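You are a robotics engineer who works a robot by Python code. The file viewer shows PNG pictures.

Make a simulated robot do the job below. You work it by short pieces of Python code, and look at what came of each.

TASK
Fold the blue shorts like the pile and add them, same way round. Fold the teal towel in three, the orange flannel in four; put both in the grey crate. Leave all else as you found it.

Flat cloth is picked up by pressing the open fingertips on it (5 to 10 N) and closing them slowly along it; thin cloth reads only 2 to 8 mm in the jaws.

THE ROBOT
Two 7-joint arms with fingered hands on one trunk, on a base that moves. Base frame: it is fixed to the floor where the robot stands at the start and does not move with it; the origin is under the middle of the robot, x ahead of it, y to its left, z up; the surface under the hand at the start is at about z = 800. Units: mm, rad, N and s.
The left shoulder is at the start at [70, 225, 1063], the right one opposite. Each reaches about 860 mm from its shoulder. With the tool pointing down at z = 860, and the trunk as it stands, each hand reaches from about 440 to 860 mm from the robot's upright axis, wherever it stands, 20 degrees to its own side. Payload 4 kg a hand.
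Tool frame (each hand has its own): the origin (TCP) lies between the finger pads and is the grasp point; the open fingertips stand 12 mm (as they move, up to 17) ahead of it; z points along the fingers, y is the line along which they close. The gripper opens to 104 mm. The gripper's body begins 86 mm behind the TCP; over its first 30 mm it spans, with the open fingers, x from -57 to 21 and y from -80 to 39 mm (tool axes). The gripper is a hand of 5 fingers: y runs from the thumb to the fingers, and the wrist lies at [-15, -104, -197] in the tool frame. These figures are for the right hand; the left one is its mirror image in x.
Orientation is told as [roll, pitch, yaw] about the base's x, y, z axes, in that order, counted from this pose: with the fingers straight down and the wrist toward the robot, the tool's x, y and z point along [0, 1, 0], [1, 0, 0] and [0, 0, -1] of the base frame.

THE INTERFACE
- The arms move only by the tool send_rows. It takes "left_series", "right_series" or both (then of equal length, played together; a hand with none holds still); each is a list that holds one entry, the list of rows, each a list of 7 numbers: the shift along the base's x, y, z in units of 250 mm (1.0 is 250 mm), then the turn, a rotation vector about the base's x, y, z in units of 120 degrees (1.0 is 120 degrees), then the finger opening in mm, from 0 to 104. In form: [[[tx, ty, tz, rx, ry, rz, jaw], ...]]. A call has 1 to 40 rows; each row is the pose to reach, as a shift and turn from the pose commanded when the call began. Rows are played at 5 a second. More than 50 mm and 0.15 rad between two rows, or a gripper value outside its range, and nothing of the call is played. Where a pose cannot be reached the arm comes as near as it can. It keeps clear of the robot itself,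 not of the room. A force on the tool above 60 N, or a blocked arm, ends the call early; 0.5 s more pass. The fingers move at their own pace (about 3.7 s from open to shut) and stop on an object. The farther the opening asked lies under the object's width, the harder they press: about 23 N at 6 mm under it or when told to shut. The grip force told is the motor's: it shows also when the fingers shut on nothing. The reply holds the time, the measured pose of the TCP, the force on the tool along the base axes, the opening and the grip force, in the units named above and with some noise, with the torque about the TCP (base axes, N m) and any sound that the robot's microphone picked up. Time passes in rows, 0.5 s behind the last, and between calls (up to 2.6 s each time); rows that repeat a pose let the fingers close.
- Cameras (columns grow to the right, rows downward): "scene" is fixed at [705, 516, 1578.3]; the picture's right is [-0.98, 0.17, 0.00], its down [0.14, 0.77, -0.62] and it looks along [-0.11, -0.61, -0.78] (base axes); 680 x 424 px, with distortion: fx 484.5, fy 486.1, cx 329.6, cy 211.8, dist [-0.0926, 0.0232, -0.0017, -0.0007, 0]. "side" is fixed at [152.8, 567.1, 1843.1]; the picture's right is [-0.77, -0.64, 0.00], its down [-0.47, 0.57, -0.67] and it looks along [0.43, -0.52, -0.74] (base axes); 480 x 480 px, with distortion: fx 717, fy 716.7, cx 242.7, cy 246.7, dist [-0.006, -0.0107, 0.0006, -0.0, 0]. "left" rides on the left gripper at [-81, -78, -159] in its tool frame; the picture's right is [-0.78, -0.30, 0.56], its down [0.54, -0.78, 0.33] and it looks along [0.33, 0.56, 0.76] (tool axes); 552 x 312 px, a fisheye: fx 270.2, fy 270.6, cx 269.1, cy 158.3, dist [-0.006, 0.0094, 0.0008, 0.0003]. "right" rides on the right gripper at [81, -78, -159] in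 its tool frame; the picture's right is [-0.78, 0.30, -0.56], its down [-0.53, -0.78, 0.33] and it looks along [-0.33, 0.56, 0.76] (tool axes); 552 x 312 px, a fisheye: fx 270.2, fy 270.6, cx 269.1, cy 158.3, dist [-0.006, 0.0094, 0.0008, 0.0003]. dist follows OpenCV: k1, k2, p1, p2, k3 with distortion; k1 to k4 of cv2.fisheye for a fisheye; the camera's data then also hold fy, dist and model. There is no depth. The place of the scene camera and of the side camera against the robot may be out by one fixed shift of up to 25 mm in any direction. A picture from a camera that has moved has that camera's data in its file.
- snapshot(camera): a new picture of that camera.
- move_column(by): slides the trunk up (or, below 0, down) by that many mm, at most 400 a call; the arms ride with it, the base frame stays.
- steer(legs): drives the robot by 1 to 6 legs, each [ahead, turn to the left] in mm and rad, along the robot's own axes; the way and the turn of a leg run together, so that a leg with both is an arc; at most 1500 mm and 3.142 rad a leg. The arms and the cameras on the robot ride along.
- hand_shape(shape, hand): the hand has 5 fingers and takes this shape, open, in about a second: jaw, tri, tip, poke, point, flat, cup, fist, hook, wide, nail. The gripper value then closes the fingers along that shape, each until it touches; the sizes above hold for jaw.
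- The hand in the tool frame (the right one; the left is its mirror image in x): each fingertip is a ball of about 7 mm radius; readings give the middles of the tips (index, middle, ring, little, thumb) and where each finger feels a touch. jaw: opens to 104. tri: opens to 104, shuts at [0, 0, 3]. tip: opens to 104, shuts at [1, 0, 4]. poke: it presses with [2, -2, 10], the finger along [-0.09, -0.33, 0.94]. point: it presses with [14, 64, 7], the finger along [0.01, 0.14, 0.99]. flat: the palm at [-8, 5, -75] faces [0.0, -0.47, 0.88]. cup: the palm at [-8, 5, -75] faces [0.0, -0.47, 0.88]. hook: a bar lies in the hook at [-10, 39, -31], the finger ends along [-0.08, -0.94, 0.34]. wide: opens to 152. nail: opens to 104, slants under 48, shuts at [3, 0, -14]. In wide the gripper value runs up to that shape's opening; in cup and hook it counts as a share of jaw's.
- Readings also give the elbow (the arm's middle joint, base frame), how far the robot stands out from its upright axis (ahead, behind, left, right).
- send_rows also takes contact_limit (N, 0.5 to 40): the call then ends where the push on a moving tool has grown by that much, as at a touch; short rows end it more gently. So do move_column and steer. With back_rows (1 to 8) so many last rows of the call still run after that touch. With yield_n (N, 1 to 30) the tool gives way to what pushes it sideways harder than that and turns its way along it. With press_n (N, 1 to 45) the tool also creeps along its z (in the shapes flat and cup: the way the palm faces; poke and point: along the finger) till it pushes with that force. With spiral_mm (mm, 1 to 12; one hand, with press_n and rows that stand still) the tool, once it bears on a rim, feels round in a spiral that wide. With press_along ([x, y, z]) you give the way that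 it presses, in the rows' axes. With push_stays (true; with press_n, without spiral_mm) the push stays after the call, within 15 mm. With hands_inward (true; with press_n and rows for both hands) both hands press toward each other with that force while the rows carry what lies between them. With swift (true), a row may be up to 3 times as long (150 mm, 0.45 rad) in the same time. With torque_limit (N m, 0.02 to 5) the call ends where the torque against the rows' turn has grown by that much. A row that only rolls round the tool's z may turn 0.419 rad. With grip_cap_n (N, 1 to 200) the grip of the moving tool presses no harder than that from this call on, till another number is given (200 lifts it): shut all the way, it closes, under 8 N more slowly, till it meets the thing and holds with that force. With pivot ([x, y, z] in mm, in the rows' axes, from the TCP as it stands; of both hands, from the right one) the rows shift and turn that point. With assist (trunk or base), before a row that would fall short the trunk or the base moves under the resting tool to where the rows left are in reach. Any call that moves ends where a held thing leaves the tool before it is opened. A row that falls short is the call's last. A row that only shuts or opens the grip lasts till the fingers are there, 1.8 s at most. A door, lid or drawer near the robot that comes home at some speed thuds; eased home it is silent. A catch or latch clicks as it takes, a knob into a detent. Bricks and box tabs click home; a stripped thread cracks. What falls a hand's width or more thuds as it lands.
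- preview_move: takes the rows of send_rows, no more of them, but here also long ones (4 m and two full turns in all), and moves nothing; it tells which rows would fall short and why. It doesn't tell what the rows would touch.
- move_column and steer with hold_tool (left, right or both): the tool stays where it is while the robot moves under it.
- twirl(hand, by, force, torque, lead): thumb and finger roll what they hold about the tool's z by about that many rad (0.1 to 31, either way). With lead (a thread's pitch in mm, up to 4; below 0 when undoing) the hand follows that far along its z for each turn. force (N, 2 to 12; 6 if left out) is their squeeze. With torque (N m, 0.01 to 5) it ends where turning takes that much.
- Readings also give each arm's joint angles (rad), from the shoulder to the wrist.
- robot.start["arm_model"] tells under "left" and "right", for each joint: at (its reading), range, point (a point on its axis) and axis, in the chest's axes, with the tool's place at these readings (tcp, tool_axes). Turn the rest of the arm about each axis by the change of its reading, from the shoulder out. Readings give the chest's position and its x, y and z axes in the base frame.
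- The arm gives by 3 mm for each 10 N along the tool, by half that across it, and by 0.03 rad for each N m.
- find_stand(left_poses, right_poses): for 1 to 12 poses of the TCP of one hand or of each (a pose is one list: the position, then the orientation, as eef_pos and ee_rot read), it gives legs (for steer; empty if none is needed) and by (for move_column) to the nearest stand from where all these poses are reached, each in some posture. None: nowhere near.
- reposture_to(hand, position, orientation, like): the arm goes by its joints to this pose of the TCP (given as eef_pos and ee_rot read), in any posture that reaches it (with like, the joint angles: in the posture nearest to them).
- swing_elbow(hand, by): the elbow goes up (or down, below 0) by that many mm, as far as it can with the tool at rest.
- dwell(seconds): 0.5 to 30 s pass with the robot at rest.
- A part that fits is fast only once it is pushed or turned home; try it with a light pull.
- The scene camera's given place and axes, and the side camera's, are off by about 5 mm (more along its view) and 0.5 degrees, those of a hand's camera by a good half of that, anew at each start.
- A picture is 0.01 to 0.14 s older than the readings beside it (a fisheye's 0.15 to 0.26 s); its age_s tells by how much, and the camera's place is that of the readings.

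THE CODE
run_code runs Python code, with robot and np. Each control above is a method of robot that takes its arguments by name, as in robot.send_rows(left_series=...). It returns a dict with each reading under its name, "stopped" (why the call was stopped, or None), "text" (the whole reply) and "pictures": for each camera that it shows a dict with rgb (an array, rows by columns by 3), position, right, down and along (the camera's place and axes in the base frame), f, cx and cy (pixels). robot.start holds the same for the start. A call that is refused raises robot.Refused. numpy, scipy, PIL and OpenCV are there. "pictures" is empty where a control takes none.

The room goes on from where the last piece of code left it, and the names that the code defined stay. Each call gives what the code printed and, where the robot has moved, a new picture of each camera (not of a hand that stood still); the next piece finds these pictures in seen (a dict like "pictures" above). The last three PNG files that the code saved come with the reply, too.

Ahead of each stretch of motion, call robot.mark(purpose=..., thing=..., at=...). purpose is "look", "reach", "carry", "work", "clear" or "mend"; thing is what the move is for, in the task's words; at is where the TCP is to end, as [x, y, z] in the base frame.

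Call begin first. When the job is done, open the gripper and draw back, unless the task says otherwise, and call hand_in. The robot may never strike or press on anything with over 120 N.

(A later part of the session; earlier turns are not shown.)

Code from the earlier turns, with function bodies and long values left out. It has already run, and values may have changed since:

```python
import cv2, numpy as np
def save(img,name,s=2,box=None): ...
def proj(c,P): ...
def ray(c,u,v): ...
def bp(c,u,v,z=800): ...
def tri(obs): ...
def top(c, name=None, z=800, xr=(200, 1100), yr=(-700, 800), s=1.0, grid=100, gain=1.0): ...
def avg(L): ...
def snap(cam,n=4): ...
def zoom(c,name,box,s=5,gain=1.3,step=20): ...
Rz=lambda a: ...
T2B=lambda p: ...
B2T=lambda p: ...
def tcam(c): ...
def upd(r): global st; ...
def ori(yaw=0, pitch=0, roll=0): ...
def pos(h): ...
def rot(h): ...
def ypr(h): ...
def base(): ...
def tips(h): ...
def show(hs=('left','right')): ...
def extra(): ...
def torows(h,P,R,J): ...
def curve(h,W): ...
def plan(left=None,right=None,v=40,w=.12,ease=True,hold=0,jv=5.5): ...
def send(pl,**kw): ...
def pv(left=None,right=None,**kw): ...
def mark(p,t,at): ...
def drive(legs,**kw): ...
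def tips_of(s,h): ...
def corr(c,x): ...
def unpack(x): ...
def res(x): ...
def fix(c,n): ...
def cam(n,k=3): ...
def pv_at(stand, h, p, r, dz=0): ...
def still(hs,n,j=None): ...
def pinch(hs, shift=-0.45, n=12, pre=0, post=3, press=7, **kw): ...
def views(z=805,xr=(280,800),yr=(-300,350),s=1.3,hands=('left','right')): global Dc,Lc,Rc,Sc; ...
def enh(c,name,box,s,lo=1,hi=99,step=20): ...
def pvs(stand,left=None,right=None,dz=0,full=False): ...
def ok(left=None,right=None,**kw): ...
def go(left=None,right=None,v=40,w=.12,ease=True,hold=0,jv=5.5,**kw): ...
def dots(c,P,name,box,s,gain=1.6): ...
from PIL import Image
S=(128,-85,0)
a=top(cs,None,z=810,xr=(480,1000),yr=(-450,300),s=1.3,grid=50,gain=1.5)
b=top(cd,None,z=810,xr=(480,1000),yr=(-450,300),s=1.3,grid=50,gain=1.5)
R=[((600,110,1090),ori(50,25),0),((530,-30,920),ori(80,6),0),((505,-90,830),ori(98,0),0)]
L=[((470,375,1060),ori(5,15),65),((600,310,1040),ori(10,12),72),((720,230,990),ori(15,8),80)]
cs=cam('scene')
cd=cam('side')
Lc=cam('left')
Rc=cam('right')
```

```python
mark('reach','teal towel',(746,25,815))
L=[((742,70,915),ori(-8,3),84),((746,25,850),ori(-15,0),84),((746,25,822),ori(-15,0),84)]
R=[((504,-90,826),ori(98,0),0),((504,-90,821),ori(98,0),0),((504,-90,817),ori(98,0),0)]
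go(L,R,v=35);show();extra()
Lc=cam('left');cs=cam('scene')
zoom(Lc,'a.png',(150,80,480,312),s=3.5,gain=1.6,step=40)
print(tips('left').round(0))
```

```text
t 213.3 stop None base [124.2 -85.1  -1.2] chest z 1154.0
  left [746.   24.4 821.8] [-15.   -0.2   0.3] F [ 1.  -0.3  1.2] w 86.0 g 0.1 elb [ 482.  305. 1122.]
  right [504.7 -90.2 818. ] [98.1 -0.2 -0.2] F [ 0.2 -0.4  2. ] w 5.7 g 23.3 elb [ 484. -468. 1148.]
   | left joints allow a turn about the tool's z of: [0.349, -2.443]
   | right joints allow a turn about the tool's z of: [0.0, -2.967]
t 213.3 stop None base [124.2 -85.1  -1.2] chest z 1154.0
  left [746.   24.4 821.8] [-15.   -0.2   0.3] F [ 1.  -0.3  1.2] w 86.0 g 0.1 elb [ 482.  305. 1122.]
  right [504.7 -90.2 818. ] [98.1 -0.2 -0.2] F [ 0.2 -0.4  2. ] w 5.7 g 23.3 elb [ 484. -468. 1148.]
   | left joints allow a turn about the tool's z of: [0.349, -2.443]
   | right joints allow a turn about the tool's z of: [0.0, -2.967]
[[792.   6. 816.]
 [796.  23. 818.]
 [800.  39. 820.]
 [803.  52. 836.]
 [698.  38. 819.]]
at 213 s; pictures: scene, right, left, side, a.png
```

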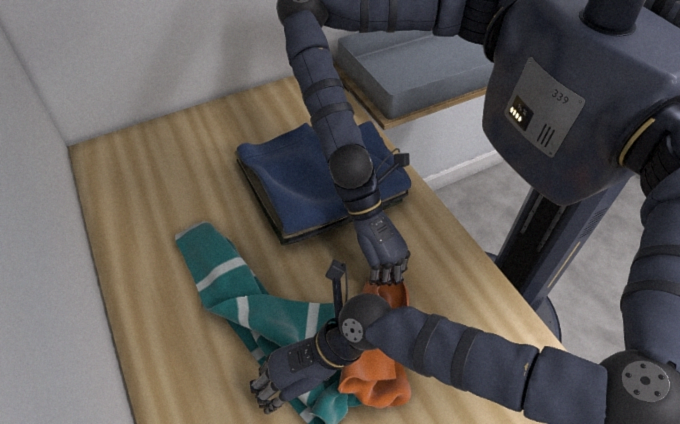

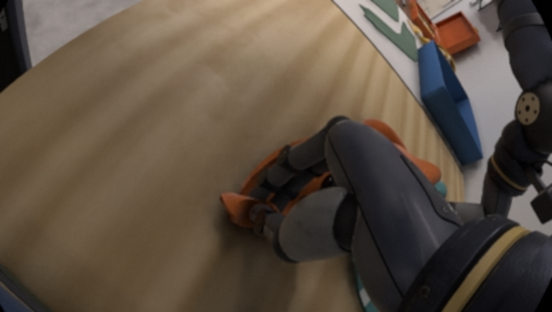

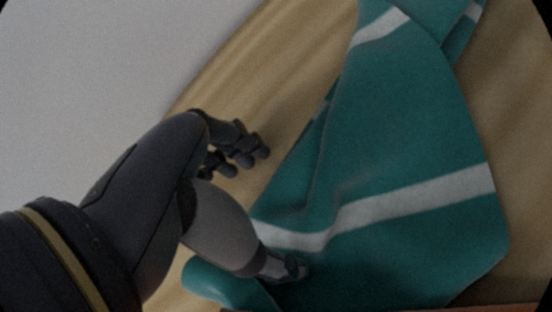

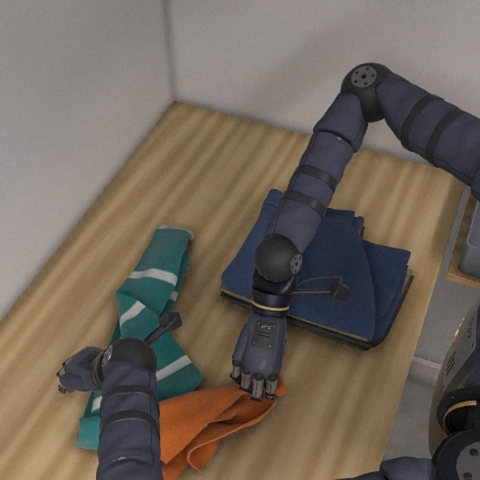

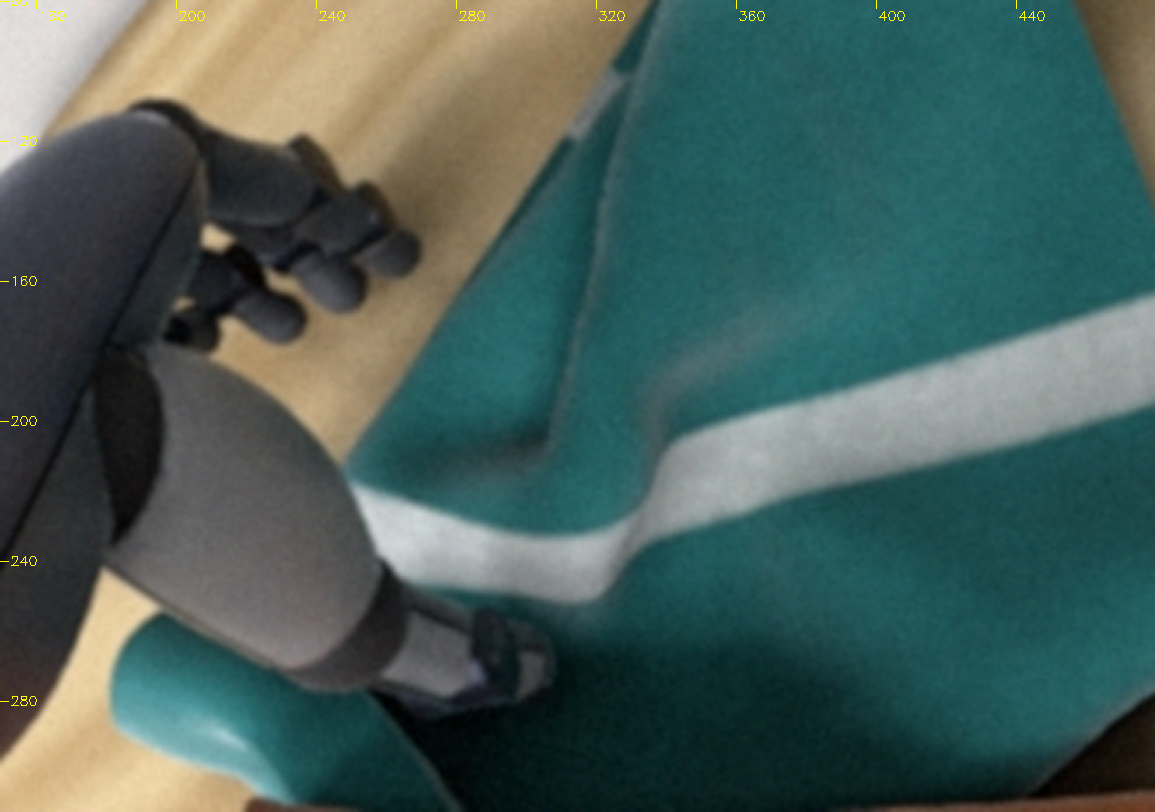

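```python
mark('work','teal towel',(728,30,812))
go([((744,25,814),ori(-15,-3),84)],None,v=10,ease=False)
pinch(['left'],shift=-0.25,n=16,pre=1,press=8)
Lc=cam('left');cs=cam('scene')
zoom(Lc,'a.png',(150,80,480,312),s=3.5,gain=1.6,step=40)
zoom(cs,'b.png',(220,260,440,424),s=5,gain=1.4)
```

```text
t 214.1 stop None base [124.2 -85.1  -1.2] chest z 1153.9
  left [744.   25.3 815.4] [-14.9  -2.8   0. ] F [1.6 0.  2.4] w 85.8 g 0.0 elb [ 485.  301. 1121.]
   | left_touch: [-, [8.1, 51.2, 12.0], -, -, -]
   | left joints allow a turn about the tool's z of: [1.745, -2.269]
t 218.6 stop None base [124.2 -85.1  -1.2] chest z 1153.9
  left [725.4  29.2 813.8] [-14.9  -2.3  -0.2] F [ 3.5 -0.8  9.2] w 12.1 g 22.7 elb [ 477.  314. 1118.]
   | left_mean force: [3.6, 0.37, 8.73]
   | left_touch: [[-10.6, 15.5, 12.0], -, -, -, -]
   | right_mean force: [0.2, -0.03, 0.94]
   | left joints allow a turn about the tool's z of: [0.524, -2.443]
left [[738.0, 20.0, 809.0], [742.0, 38.0, 811.0], [741.0, 54.0, 812.0], [746.0, 68.0, 825.0], [720.0, 28.0, 814.0]]
at 219 s; pictures: scene, left, side, a.png, b.png
```

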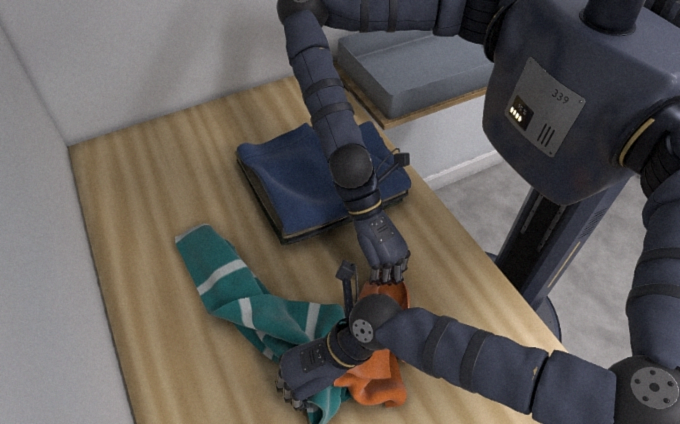

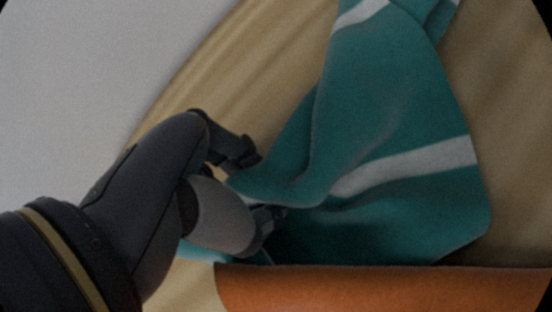

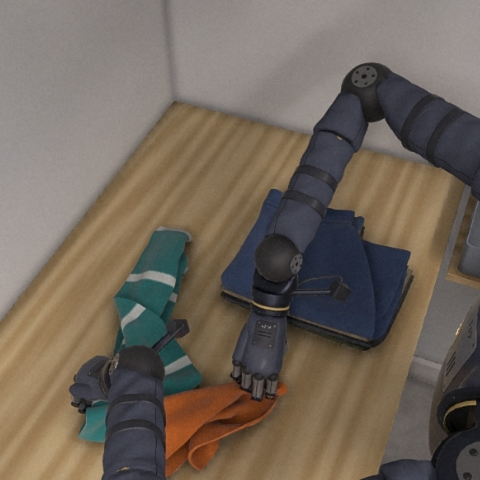

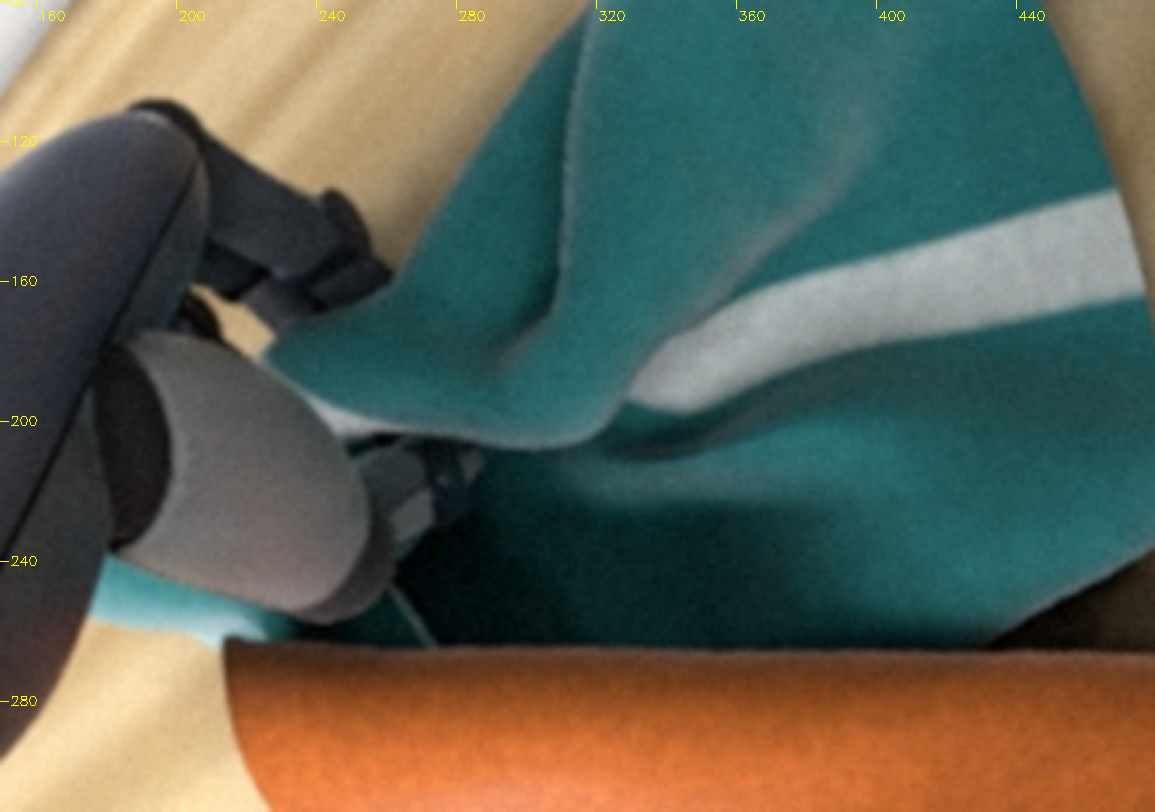

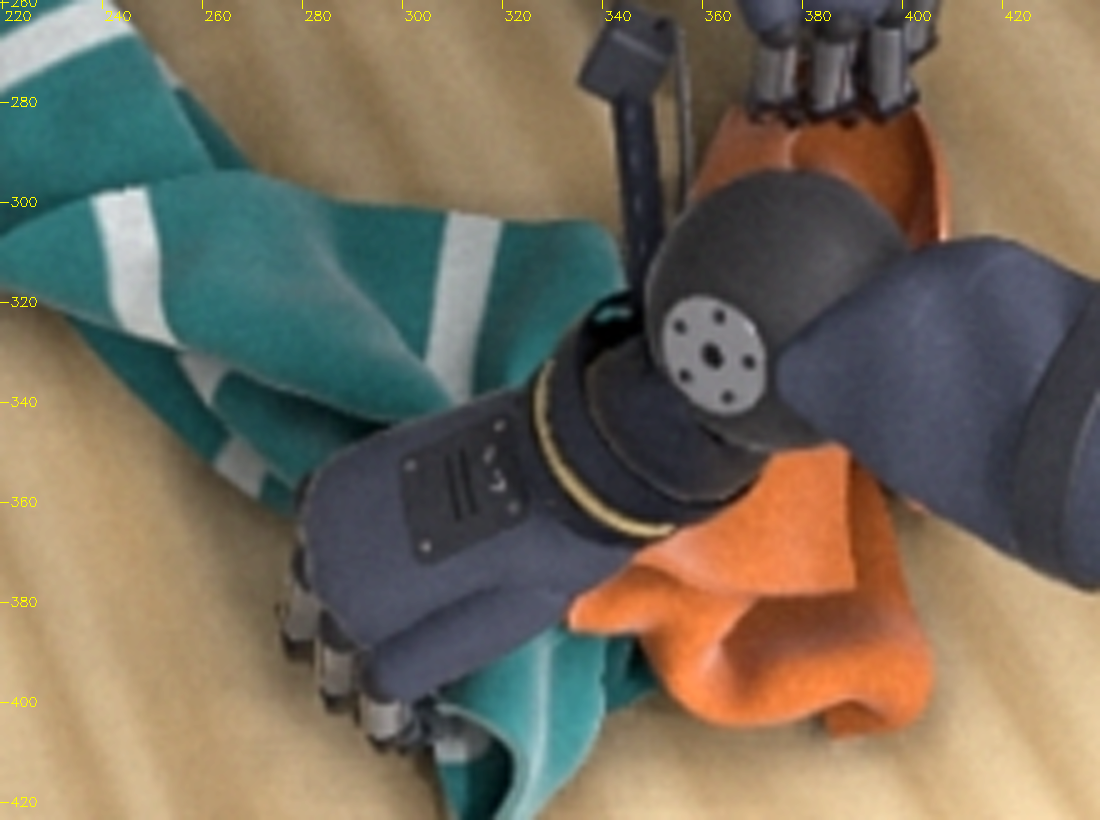

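```python
mark('mend','orange flannel snagged on teal towel',(830,140,875))
send(still(['right'],5),press_n=22,push_stays=True);show(['right'])
L=[((740,45,845),ori(0,8),0),((790,105,870),ori(25,30),0),((828,138,875),ori(33,45),0)]
go(L,None,v=25,hold=1);show();extra()
Lc=cam('left');cs=cam('scene');cd=cam('side')
zoom(Lc,'a.png',(150,80,552,312),s=3,gain=1.6,step=40)
zoom(cs,'b.png',(200,240,440,424),s=5,gain=1.4)
```

```text
t 220.1 stop None base [124.2 -85.1  -1.1] chest z 1153.9
  right [504.1 -89.6 813.9] [98.1  0.3 -0.7] F [-1.4 -4.3 22.7] w 5.9 g 22.9 elb [ 484. -468. 1143.]
t 222.8 stop None base [124.2 -85.1  -1.2] chest z 1152.7
  left [825.3 137.5 870.8] [33.1 44.4 -0.2] F [-1.6 -1.3 -0.6] w 4.2 g 22.7 elb [ 489.  273. 1069.]
   | right_still pressing with: 22
   | left joints allow a turn about the tool's z of: [1.745, -1.92]
t 222.8 stop None base [124.2 -85.1  -1.2] chest z 1152.7
  left [825.3 137.5 870.8] [33.1 44.4 -0.2] F [-1.6 -1.3 -0.6] w 4.2 g 22.7 elb [ 489.  273. 1069.]
  right [504.3 -89.7 814. ] [98.1  0.3 -0.6] F [-2.2 -3.4 22.2] w 5.9 g 22.6 elb [ 484. -468. 1143.]
   | right_still pressing with: 22
   | left joints allow a turn about the tool's z of: [1.745, -1.92]
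at 224 s; pictures: scene, right, left, side, a.png, b.png
```

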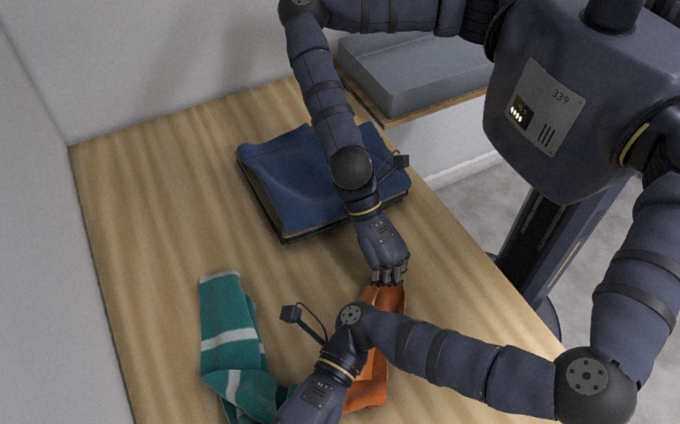

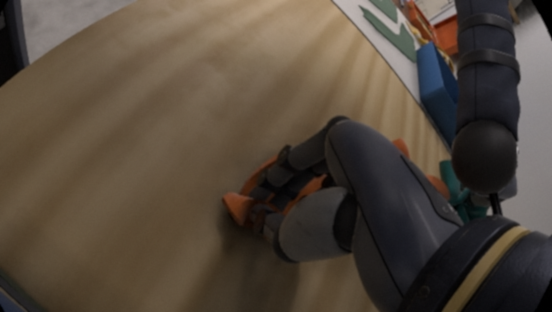

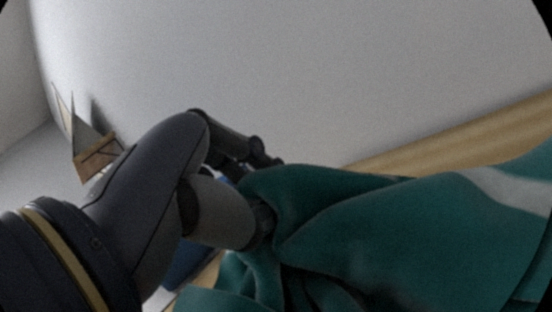

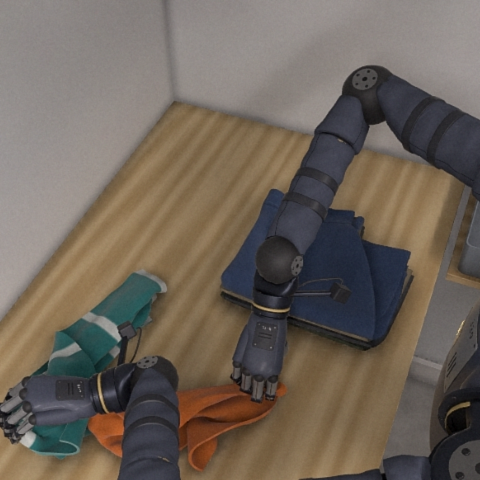

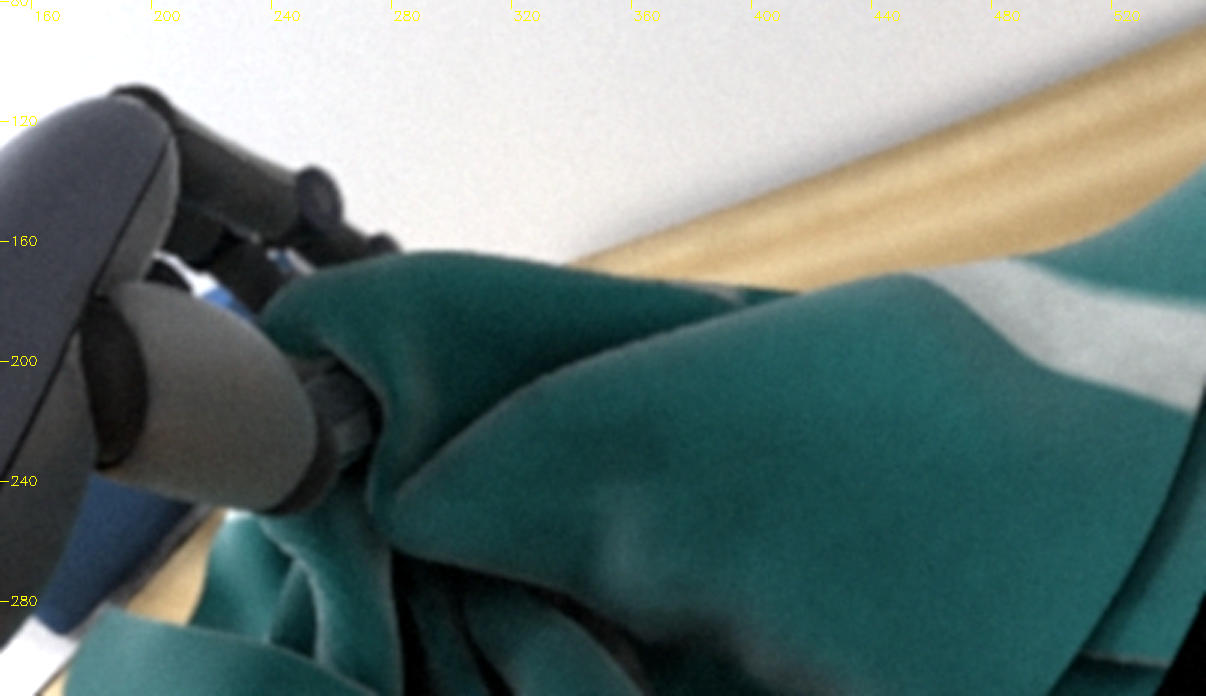

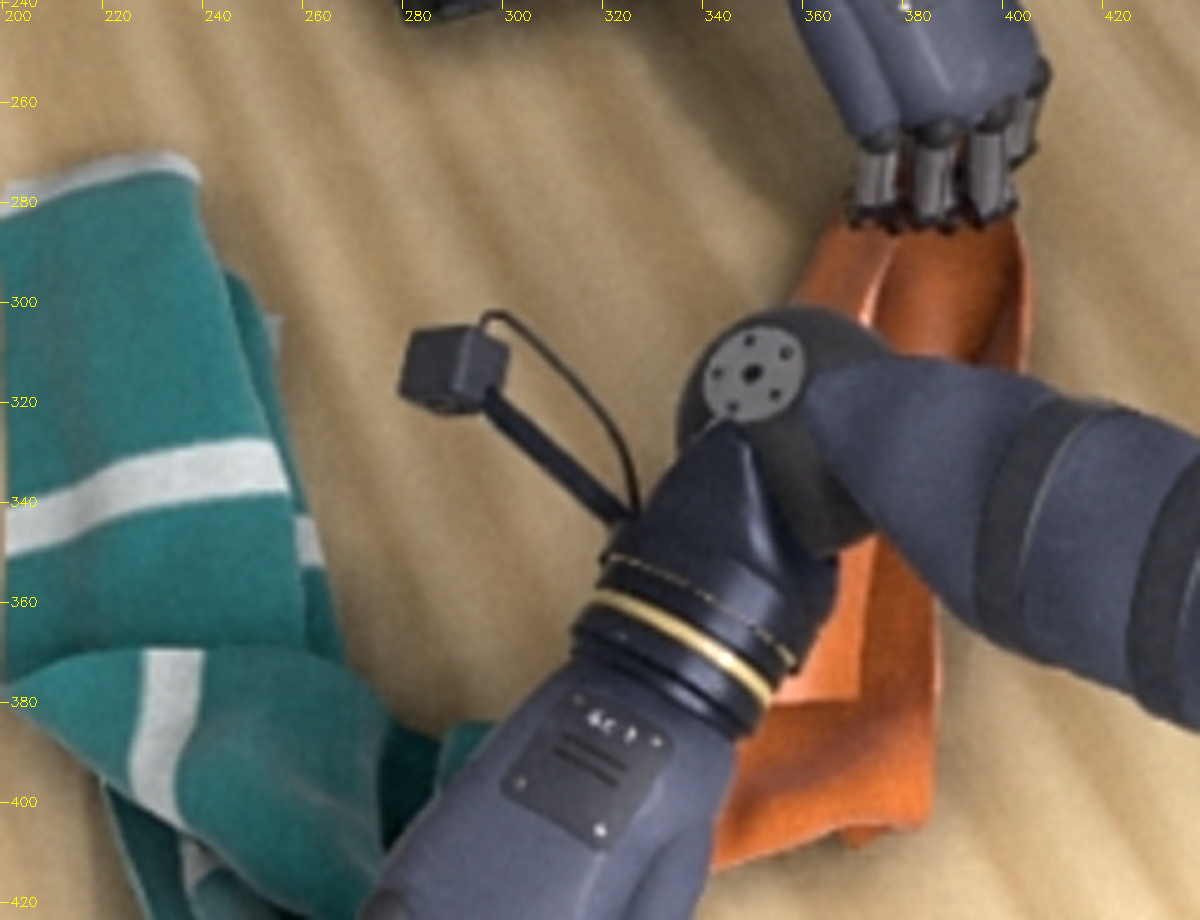

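```python
mark('mend','orange flannel snagged on teal towel',(905,215,870))
go([((905,215,870),ori(36,50),0)],None,v=6,hold=1,contact_limit=38);show();extra()
Lc=cam('left');cs=cam('scene');cd=cam('side')
zoom(Lc,'a.png',(150,80,552,312),s=3,gain=1.6,step=40)
zoom(cd,'b.png',(0,330,320,480),s=4,gain=1.4)
```

```text
t 229.1 stop None base [124.2 -85.1  -1.2] chest z 1153.4
  left [898.6 202.1 865.5] [35.4 49.1  0.2] F [-23.9 -19.8  -2.2] w 2.6 g 22.4 elb [ 495.  253. 1059.]
   | right_still pressing with: 22
   | left joints allow a turn about the tool's z of: [1.571, -1.047]
t 229.1 stop None base [124.2 -85.1  -1.2] chest z 1153.4
  left [898.6 202.1 865.5] [35.4 49.1  0.2] F [-23.9 -19.8  -2.2] w 2.6 g 22.4 elb [ 495.  253. 1059.]
  right [515.6 -82.6 813.6] [97.7  1.7 -2.5] F [20.3 13.4 21.5] w 6.2 g 23.2 elb [ 485. -466. 1140.]
   | right_still pressing with: 22
   | left joints allow a turn about the tool's z of: [1.571, -1.047]
at 230 s; pictures: scene, right, left, side, a.png, b.png
```

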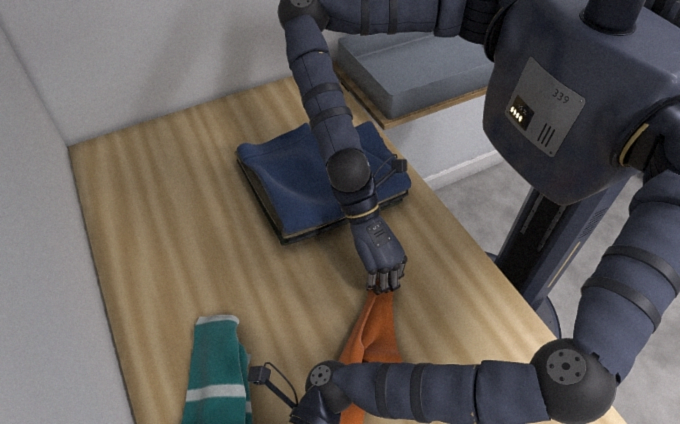

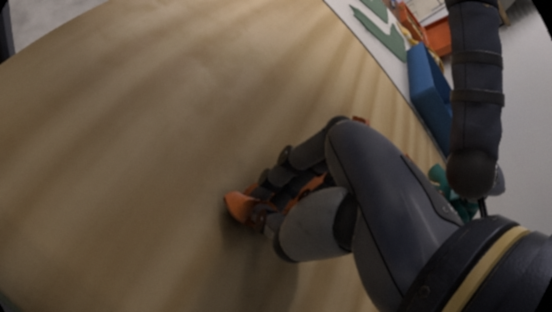

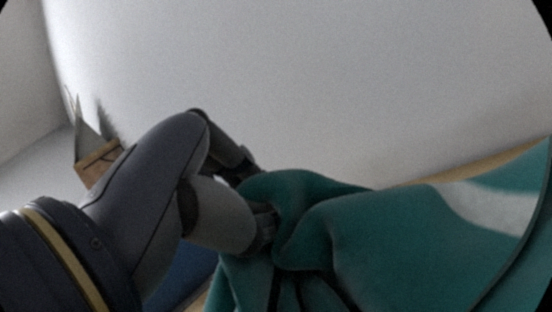

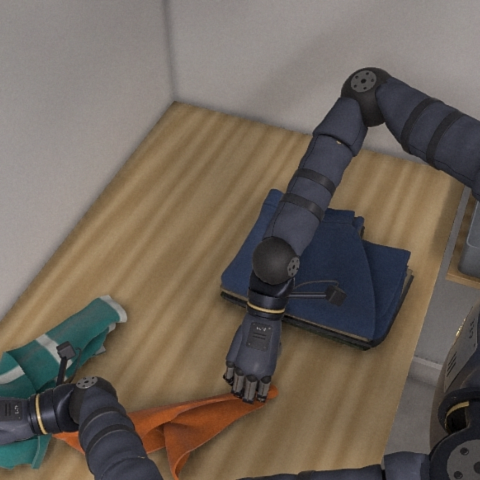

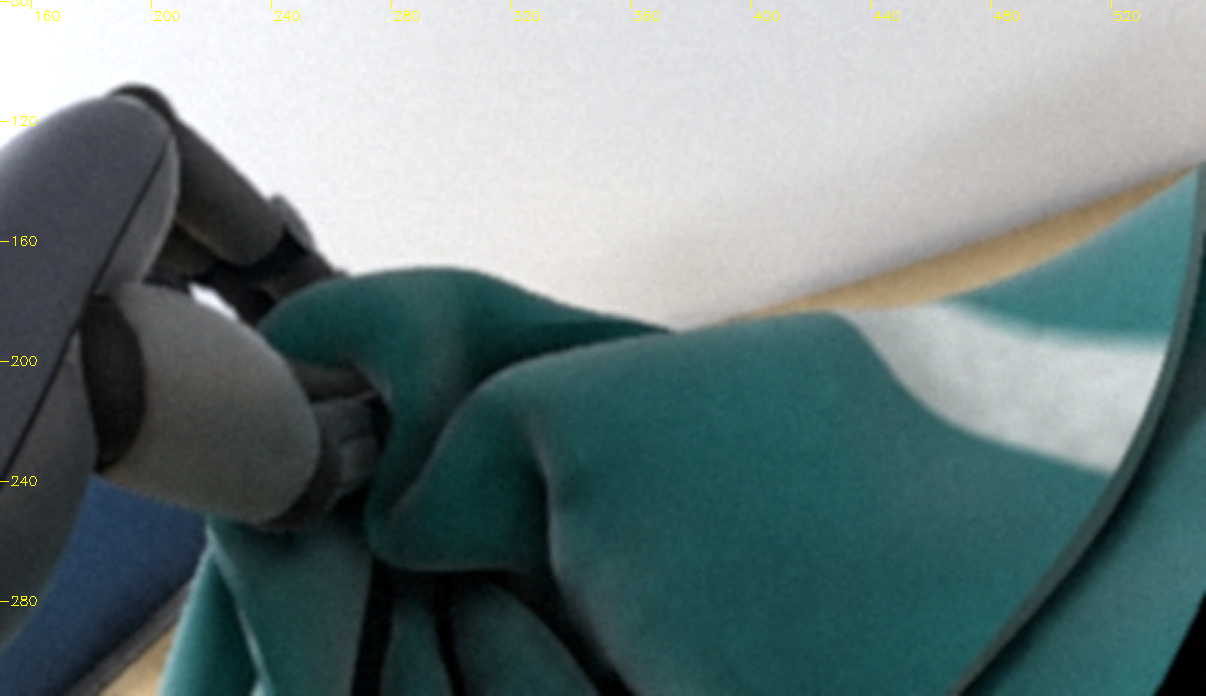

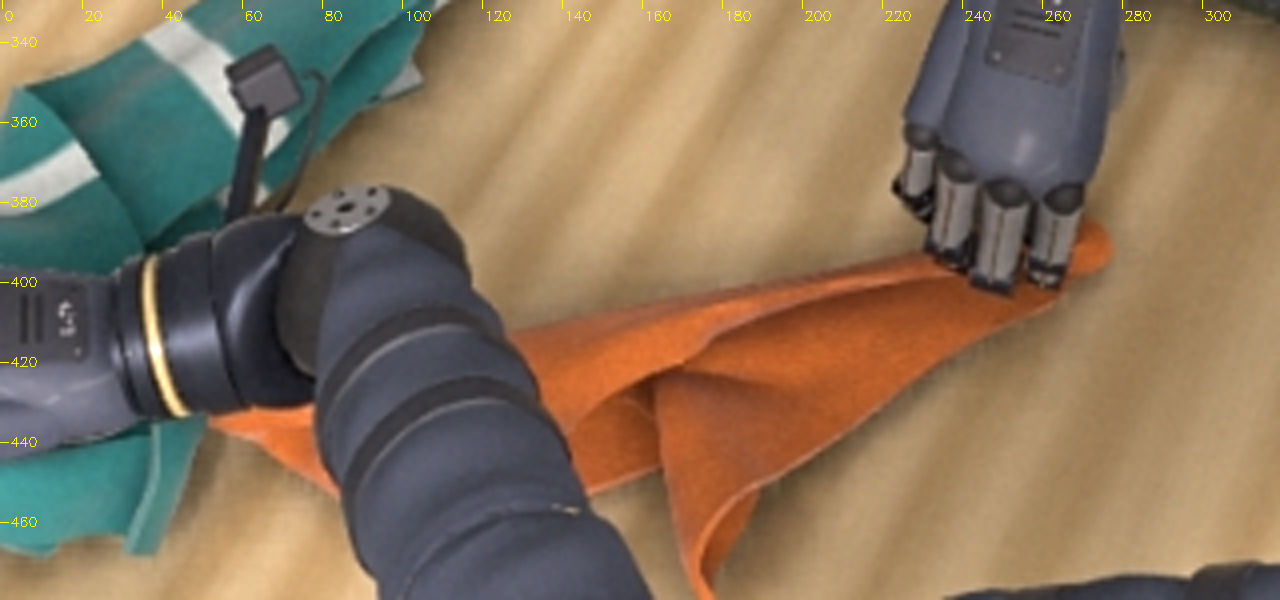

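```python
mark('mend','orange flannel snagged on teal towel',(932,245,865))
go([((932,245,865),ori(36,50),0)],None,v=5,hold=2,contact_limit=20);show();extra()
Lc=cam('left');cs=cam('scene');cd=cam('side')
zoom(Lc,'a.png',(150,80,552,312),s=3,gain=1.6,step=40)
zoom(cd,'b.png',(0,330,320,480),s=4,gain=1.4)
```

```text
t 233.6 stop None base [124.2 -85.1  -1.2] chest z 1154.1
  left [932.3 241.3 863.5] [35.6 49.8  0.2] F [-30.  -24.6  -2.9] w 2.4 g 22.8 elb [ 498.  241. 1055.]
   | left_mean force: [-21.57, -32.5, -2.9]
   | right_mean force: [20.51, 26.72, 20.88]
   | right_still pressing with: 22
   | left joints allow a turn about the tool's z of: [2.269, -0.524]
t 233.6 stop None base [124.2 -85.1  -1.2] chest z 1154.1
  left [932.3 241.3 863.5] [35.6 49.8  0.2] F [-30.  -24.6  -2.9] w 2.4 g 22.8 elb [ 498.  241. 1055.]
  right [519.  -81.4 813.6] [97.4  2.1 -2.9] F [27.4 19.3 21.1] w 7.3 g 23.0 elb [ 485. -466. 1139.]
   | left_mean force: [-21.57, -32.5, -2.9]
   | right_mean force: [20.51, 26.72, 20.88]
   | right_still pressing with: 22
   | left joints allow a turn about the tool's z of: [2.269, -0.524]
at 234 s; pictures: scene, left, side, a.png, b.png
```

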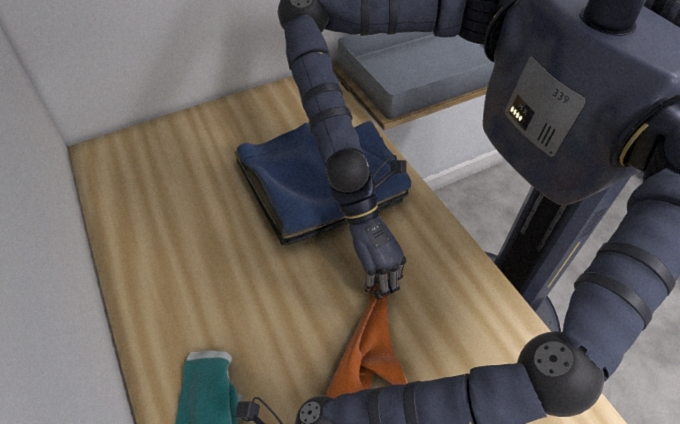

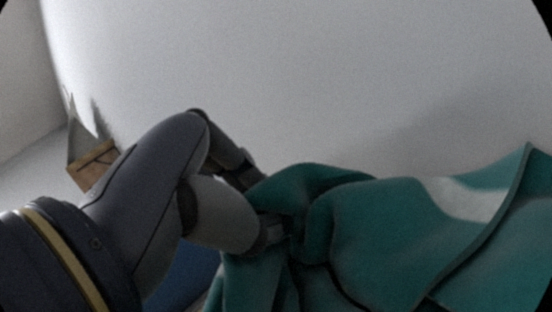

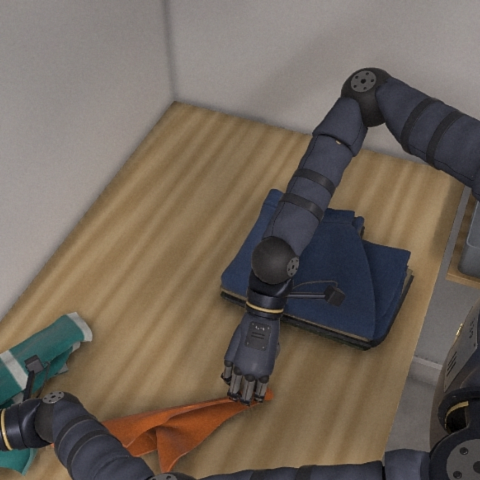

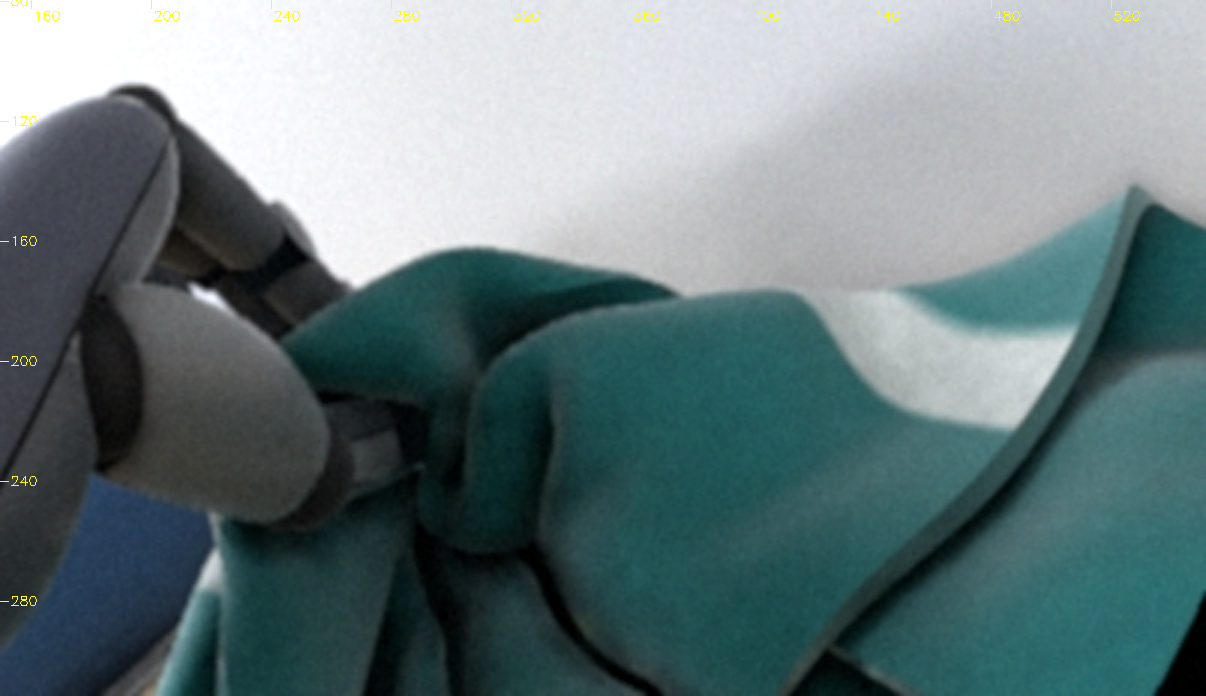

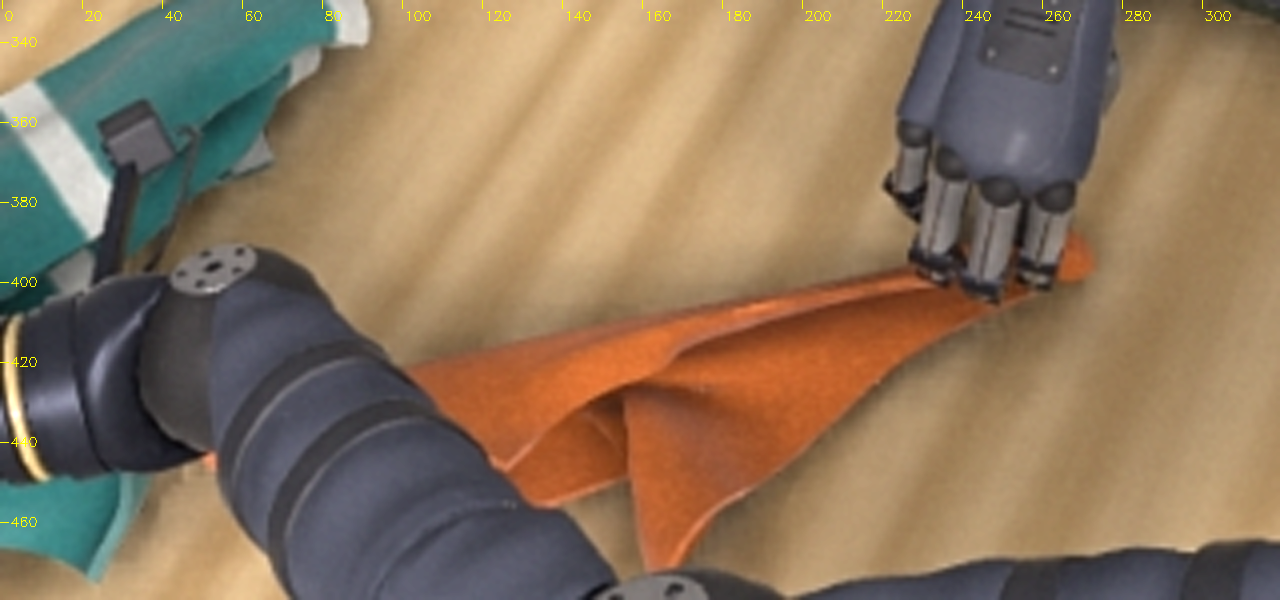

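```python
mark('mend','orange flannel snagged on teal towel',(950,305,865))
go([((950,305,866),ori(38,50),0)],None,v=5,hold=2,contact_limit=15);show();extra()
Lc=cam('left');cs=cam('scene');cd=cam('side')
zoom(Lc,'a.png',(150,80,552,312),s=3,gain=1.6,step=40)
zoom(cd,'b.png',(0,330,320,480),s=4,gain=1.4)
```

```text
t 238.0 stop stopped in row 16 (right hand): the held thing left the tool; the commanded pose is now the measured one base [124.2 -85.1  -1.1] chest z 1154.0
  left [957.  323.4 870.6] [38.7 51.3 -0.4] F [ 1.7 -0.8  0.4] w 0.0 g 22.8 elb [ 498.  230. 1047.]
   | right_still pressing with: 22
   | right_touch: [[7.5, -1.8, 2.2], [-8.2, 44.9, 9.8], -, -, -]
   | left joints allow a turn about the tool's z of: [1.745, -0.175]
   | stopped in row 16 (right hand): the held thing left the tool; the commanded pose is now the measured one
t 238.0 stop stopped in row 16 (right hand): the held thing left the tool; the commanded pose is now the measured one base [124.2 -85.1  -1.1] chest z 1154.0
  left [957.  323.4 870.6] [38.7 51.3 -0.4] F [ 1.7 -0.8  0.4] w 0.0 g 22.8 elb [ 498.  230. 1047.]
  right [506.7 -84.2 809.1] [97.9  1.4 -0.9] F [ 2.4  5.1 19.3] w 14.1 g 23.4 elb [ 483. -468. 1137.]
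   | right_still pressing with: 22
   | right_touch: [[7.5, -1.8, 2.2], [-8.2, 44.9, 9.8], -, -, -]
   | left joints allow a turn about the tool's z of: [1.745, -0.175]
   | stopped in row 16 (right hand): the held thing left the tool; the commanded pose is now the measured one
at 239 s; pictures: scene, right, left, side, a.png, b.png
```

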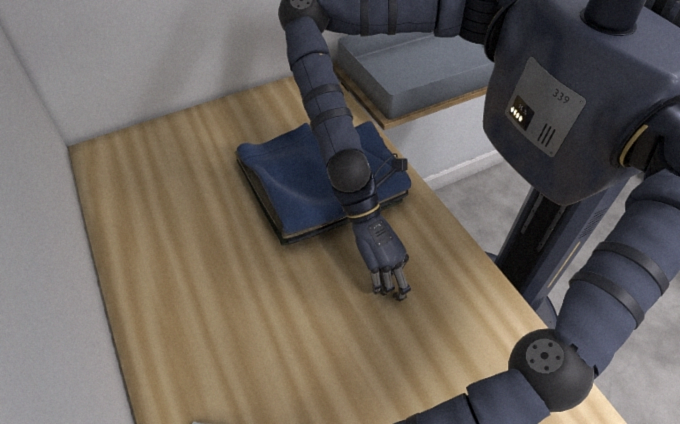

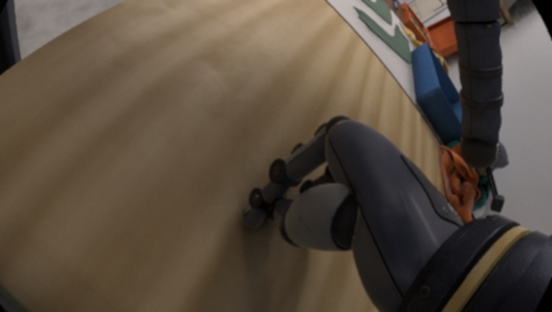

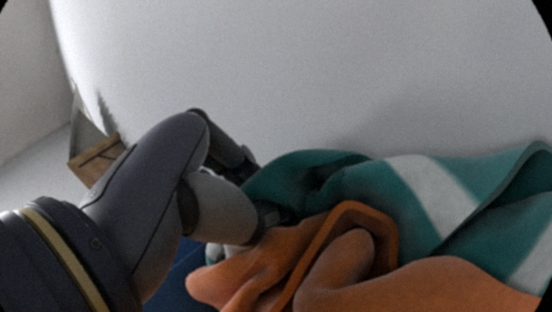

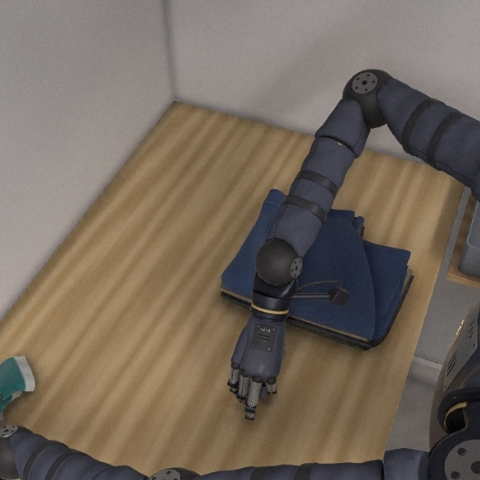

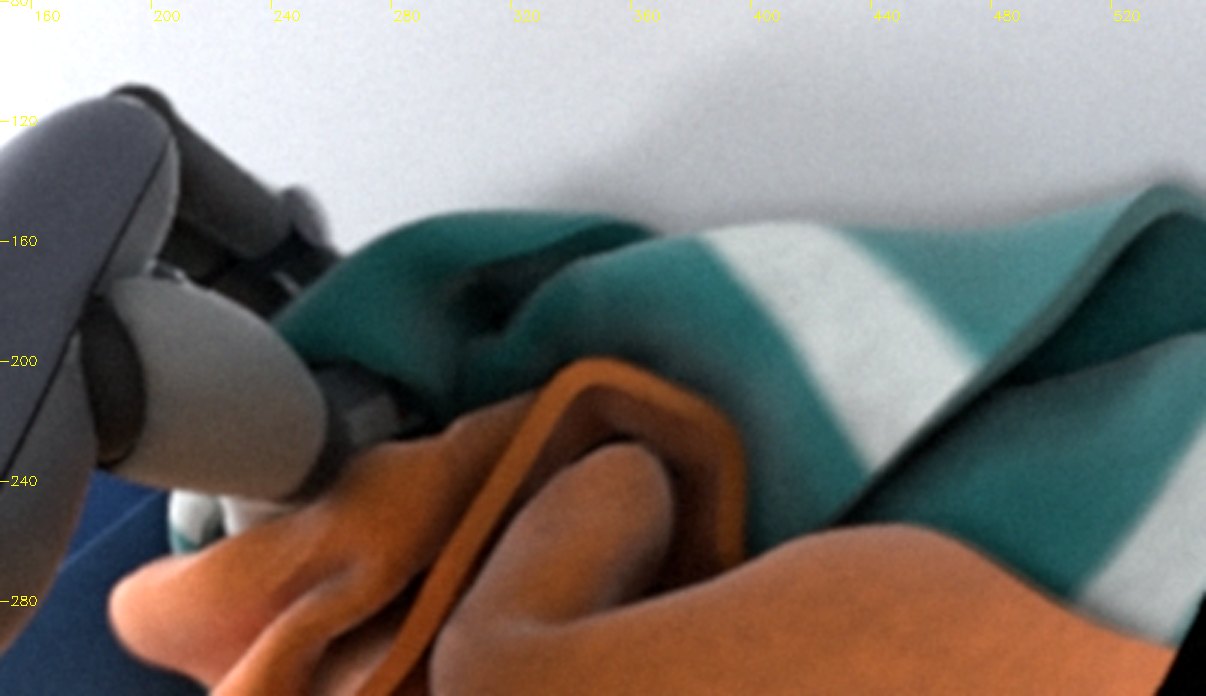

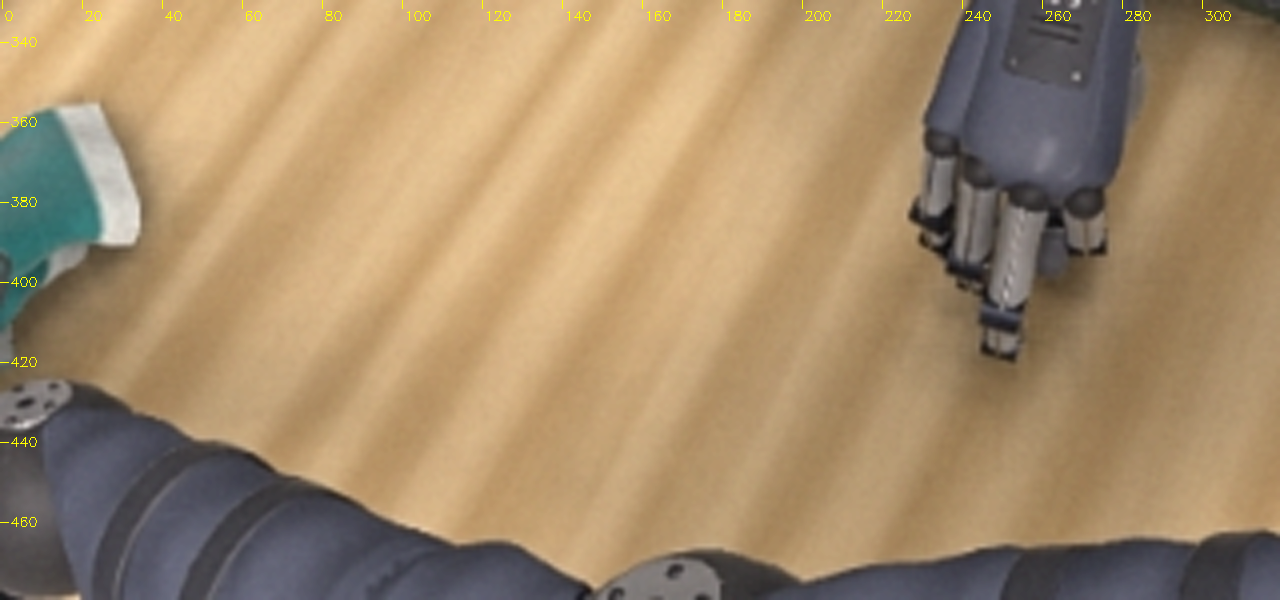

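```python
L=[((925,295,930),ori(32,45),0),((800,190,1120),ori(15,45),0),((700,90,1370),ori(0,65),0)]
R=[((506,-88,850),ori(95,2),20),((520,-130,910),ori(60,12),45),((540,-160,950),ori(25,25),60)]
mark('carry','teal towel',(700,90,1370))
go(L,R,v=40);show();extra()
cs=cam('scene');cd=cam('side');Rc=cam('right')
zoom(Rc,'a.png',(0,0,552,312),s=2.4,gain=1.5,step=40)
```

```text
NOT OK: right hand would fall short: row 17, 18, 19, 20 (row 17: joint 4 at its end (1 is at the shoulder); short by 5.0 mm and 0.07 rad; the last pose is in reach with the trunk moved by 50.0 mm; with assist the robot looks for a place from which the rows are in reach)
Traceback (most recent call last):
  File "code86", line 4, in <module>
    go(L,R,v=40);show();extra()
    ~~^^^^^^^^^^
  File "code43", line 8, in go
    if not ok(left,right,v=v,w=w,ease=ease,hold=hold,jv=jv): raise RuntimeError('out of reach')
                                                             ^^^^^^^^^^^^^^^^^^^^^^^^^^^^^^^^^^
RuntimeError: out of reach
at 239 s; pictures: scene, side
```

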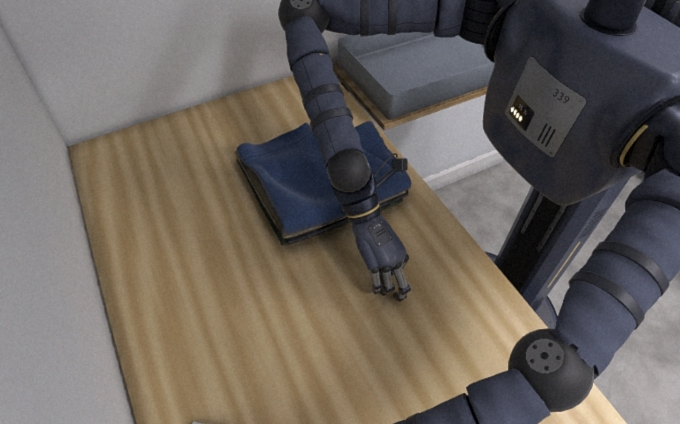

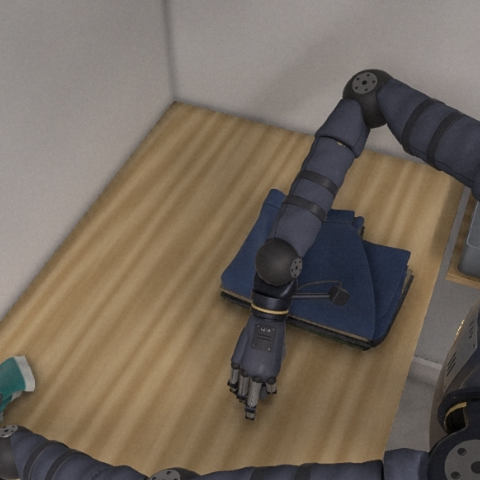

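```python
R=[((508,-88,850),ori(95,2),20),((550,-130,915),ori(68,12),45),((600,-160,960),ori(40,22),60)]
go(L,R,v=40);show();extra()
cs=cam('scene');cd=cam('side');Rc=cam('right')
zoom(Rc,'a.png',(0,0,552,312),s=2.4,gain=1.5,step=40)
```

```text
t 243.9 stop None base [124.2 -85.1  -1.2] chest z 1154.5
  left [ 701.    88.4 1369.3] [-0.6 64.9  0.7] F [-0.7 -1.3 -1.4] w 0.0 g 22.6 elb [ 386.  386. 1268.]
  right [ 598.3 -166.4  946.3] [40.1 20.4  0.9] F [ 1.   0.5 -2.8] w 59.2 g 0.0 elb [ 385. -581. 1128.]
   | left joints allow a turn about the tool's z of: [4.014, -1.745]
   | right joints allow a turn about the tool's z of: [2.094, -0.349]
t 243.9 stop None base [124.2 -85.1  -1.2] chest z 1154.5
  left [ 701.    88.4 1369.3] [-0.6 64.9  0.7] F [-0.7 -1.3 -1.4] w 0.0 g 22.6 elb [ 386.  386. 1268.]
  right [ 598.3 -166.4  946.3] [40.1 20.4  0.9] F [ 1.   0.5 -2.8] w 59.2 g 0.0 elb [ 385. -581. 1128.]
   | left joints allow a turn about the tool's z of: [4.014, -1.745]
   | right joints allow a turn about the tool's z of: [2.094, -0.349]
at 246 s; pictures: scene, right, left, side, a.png
```

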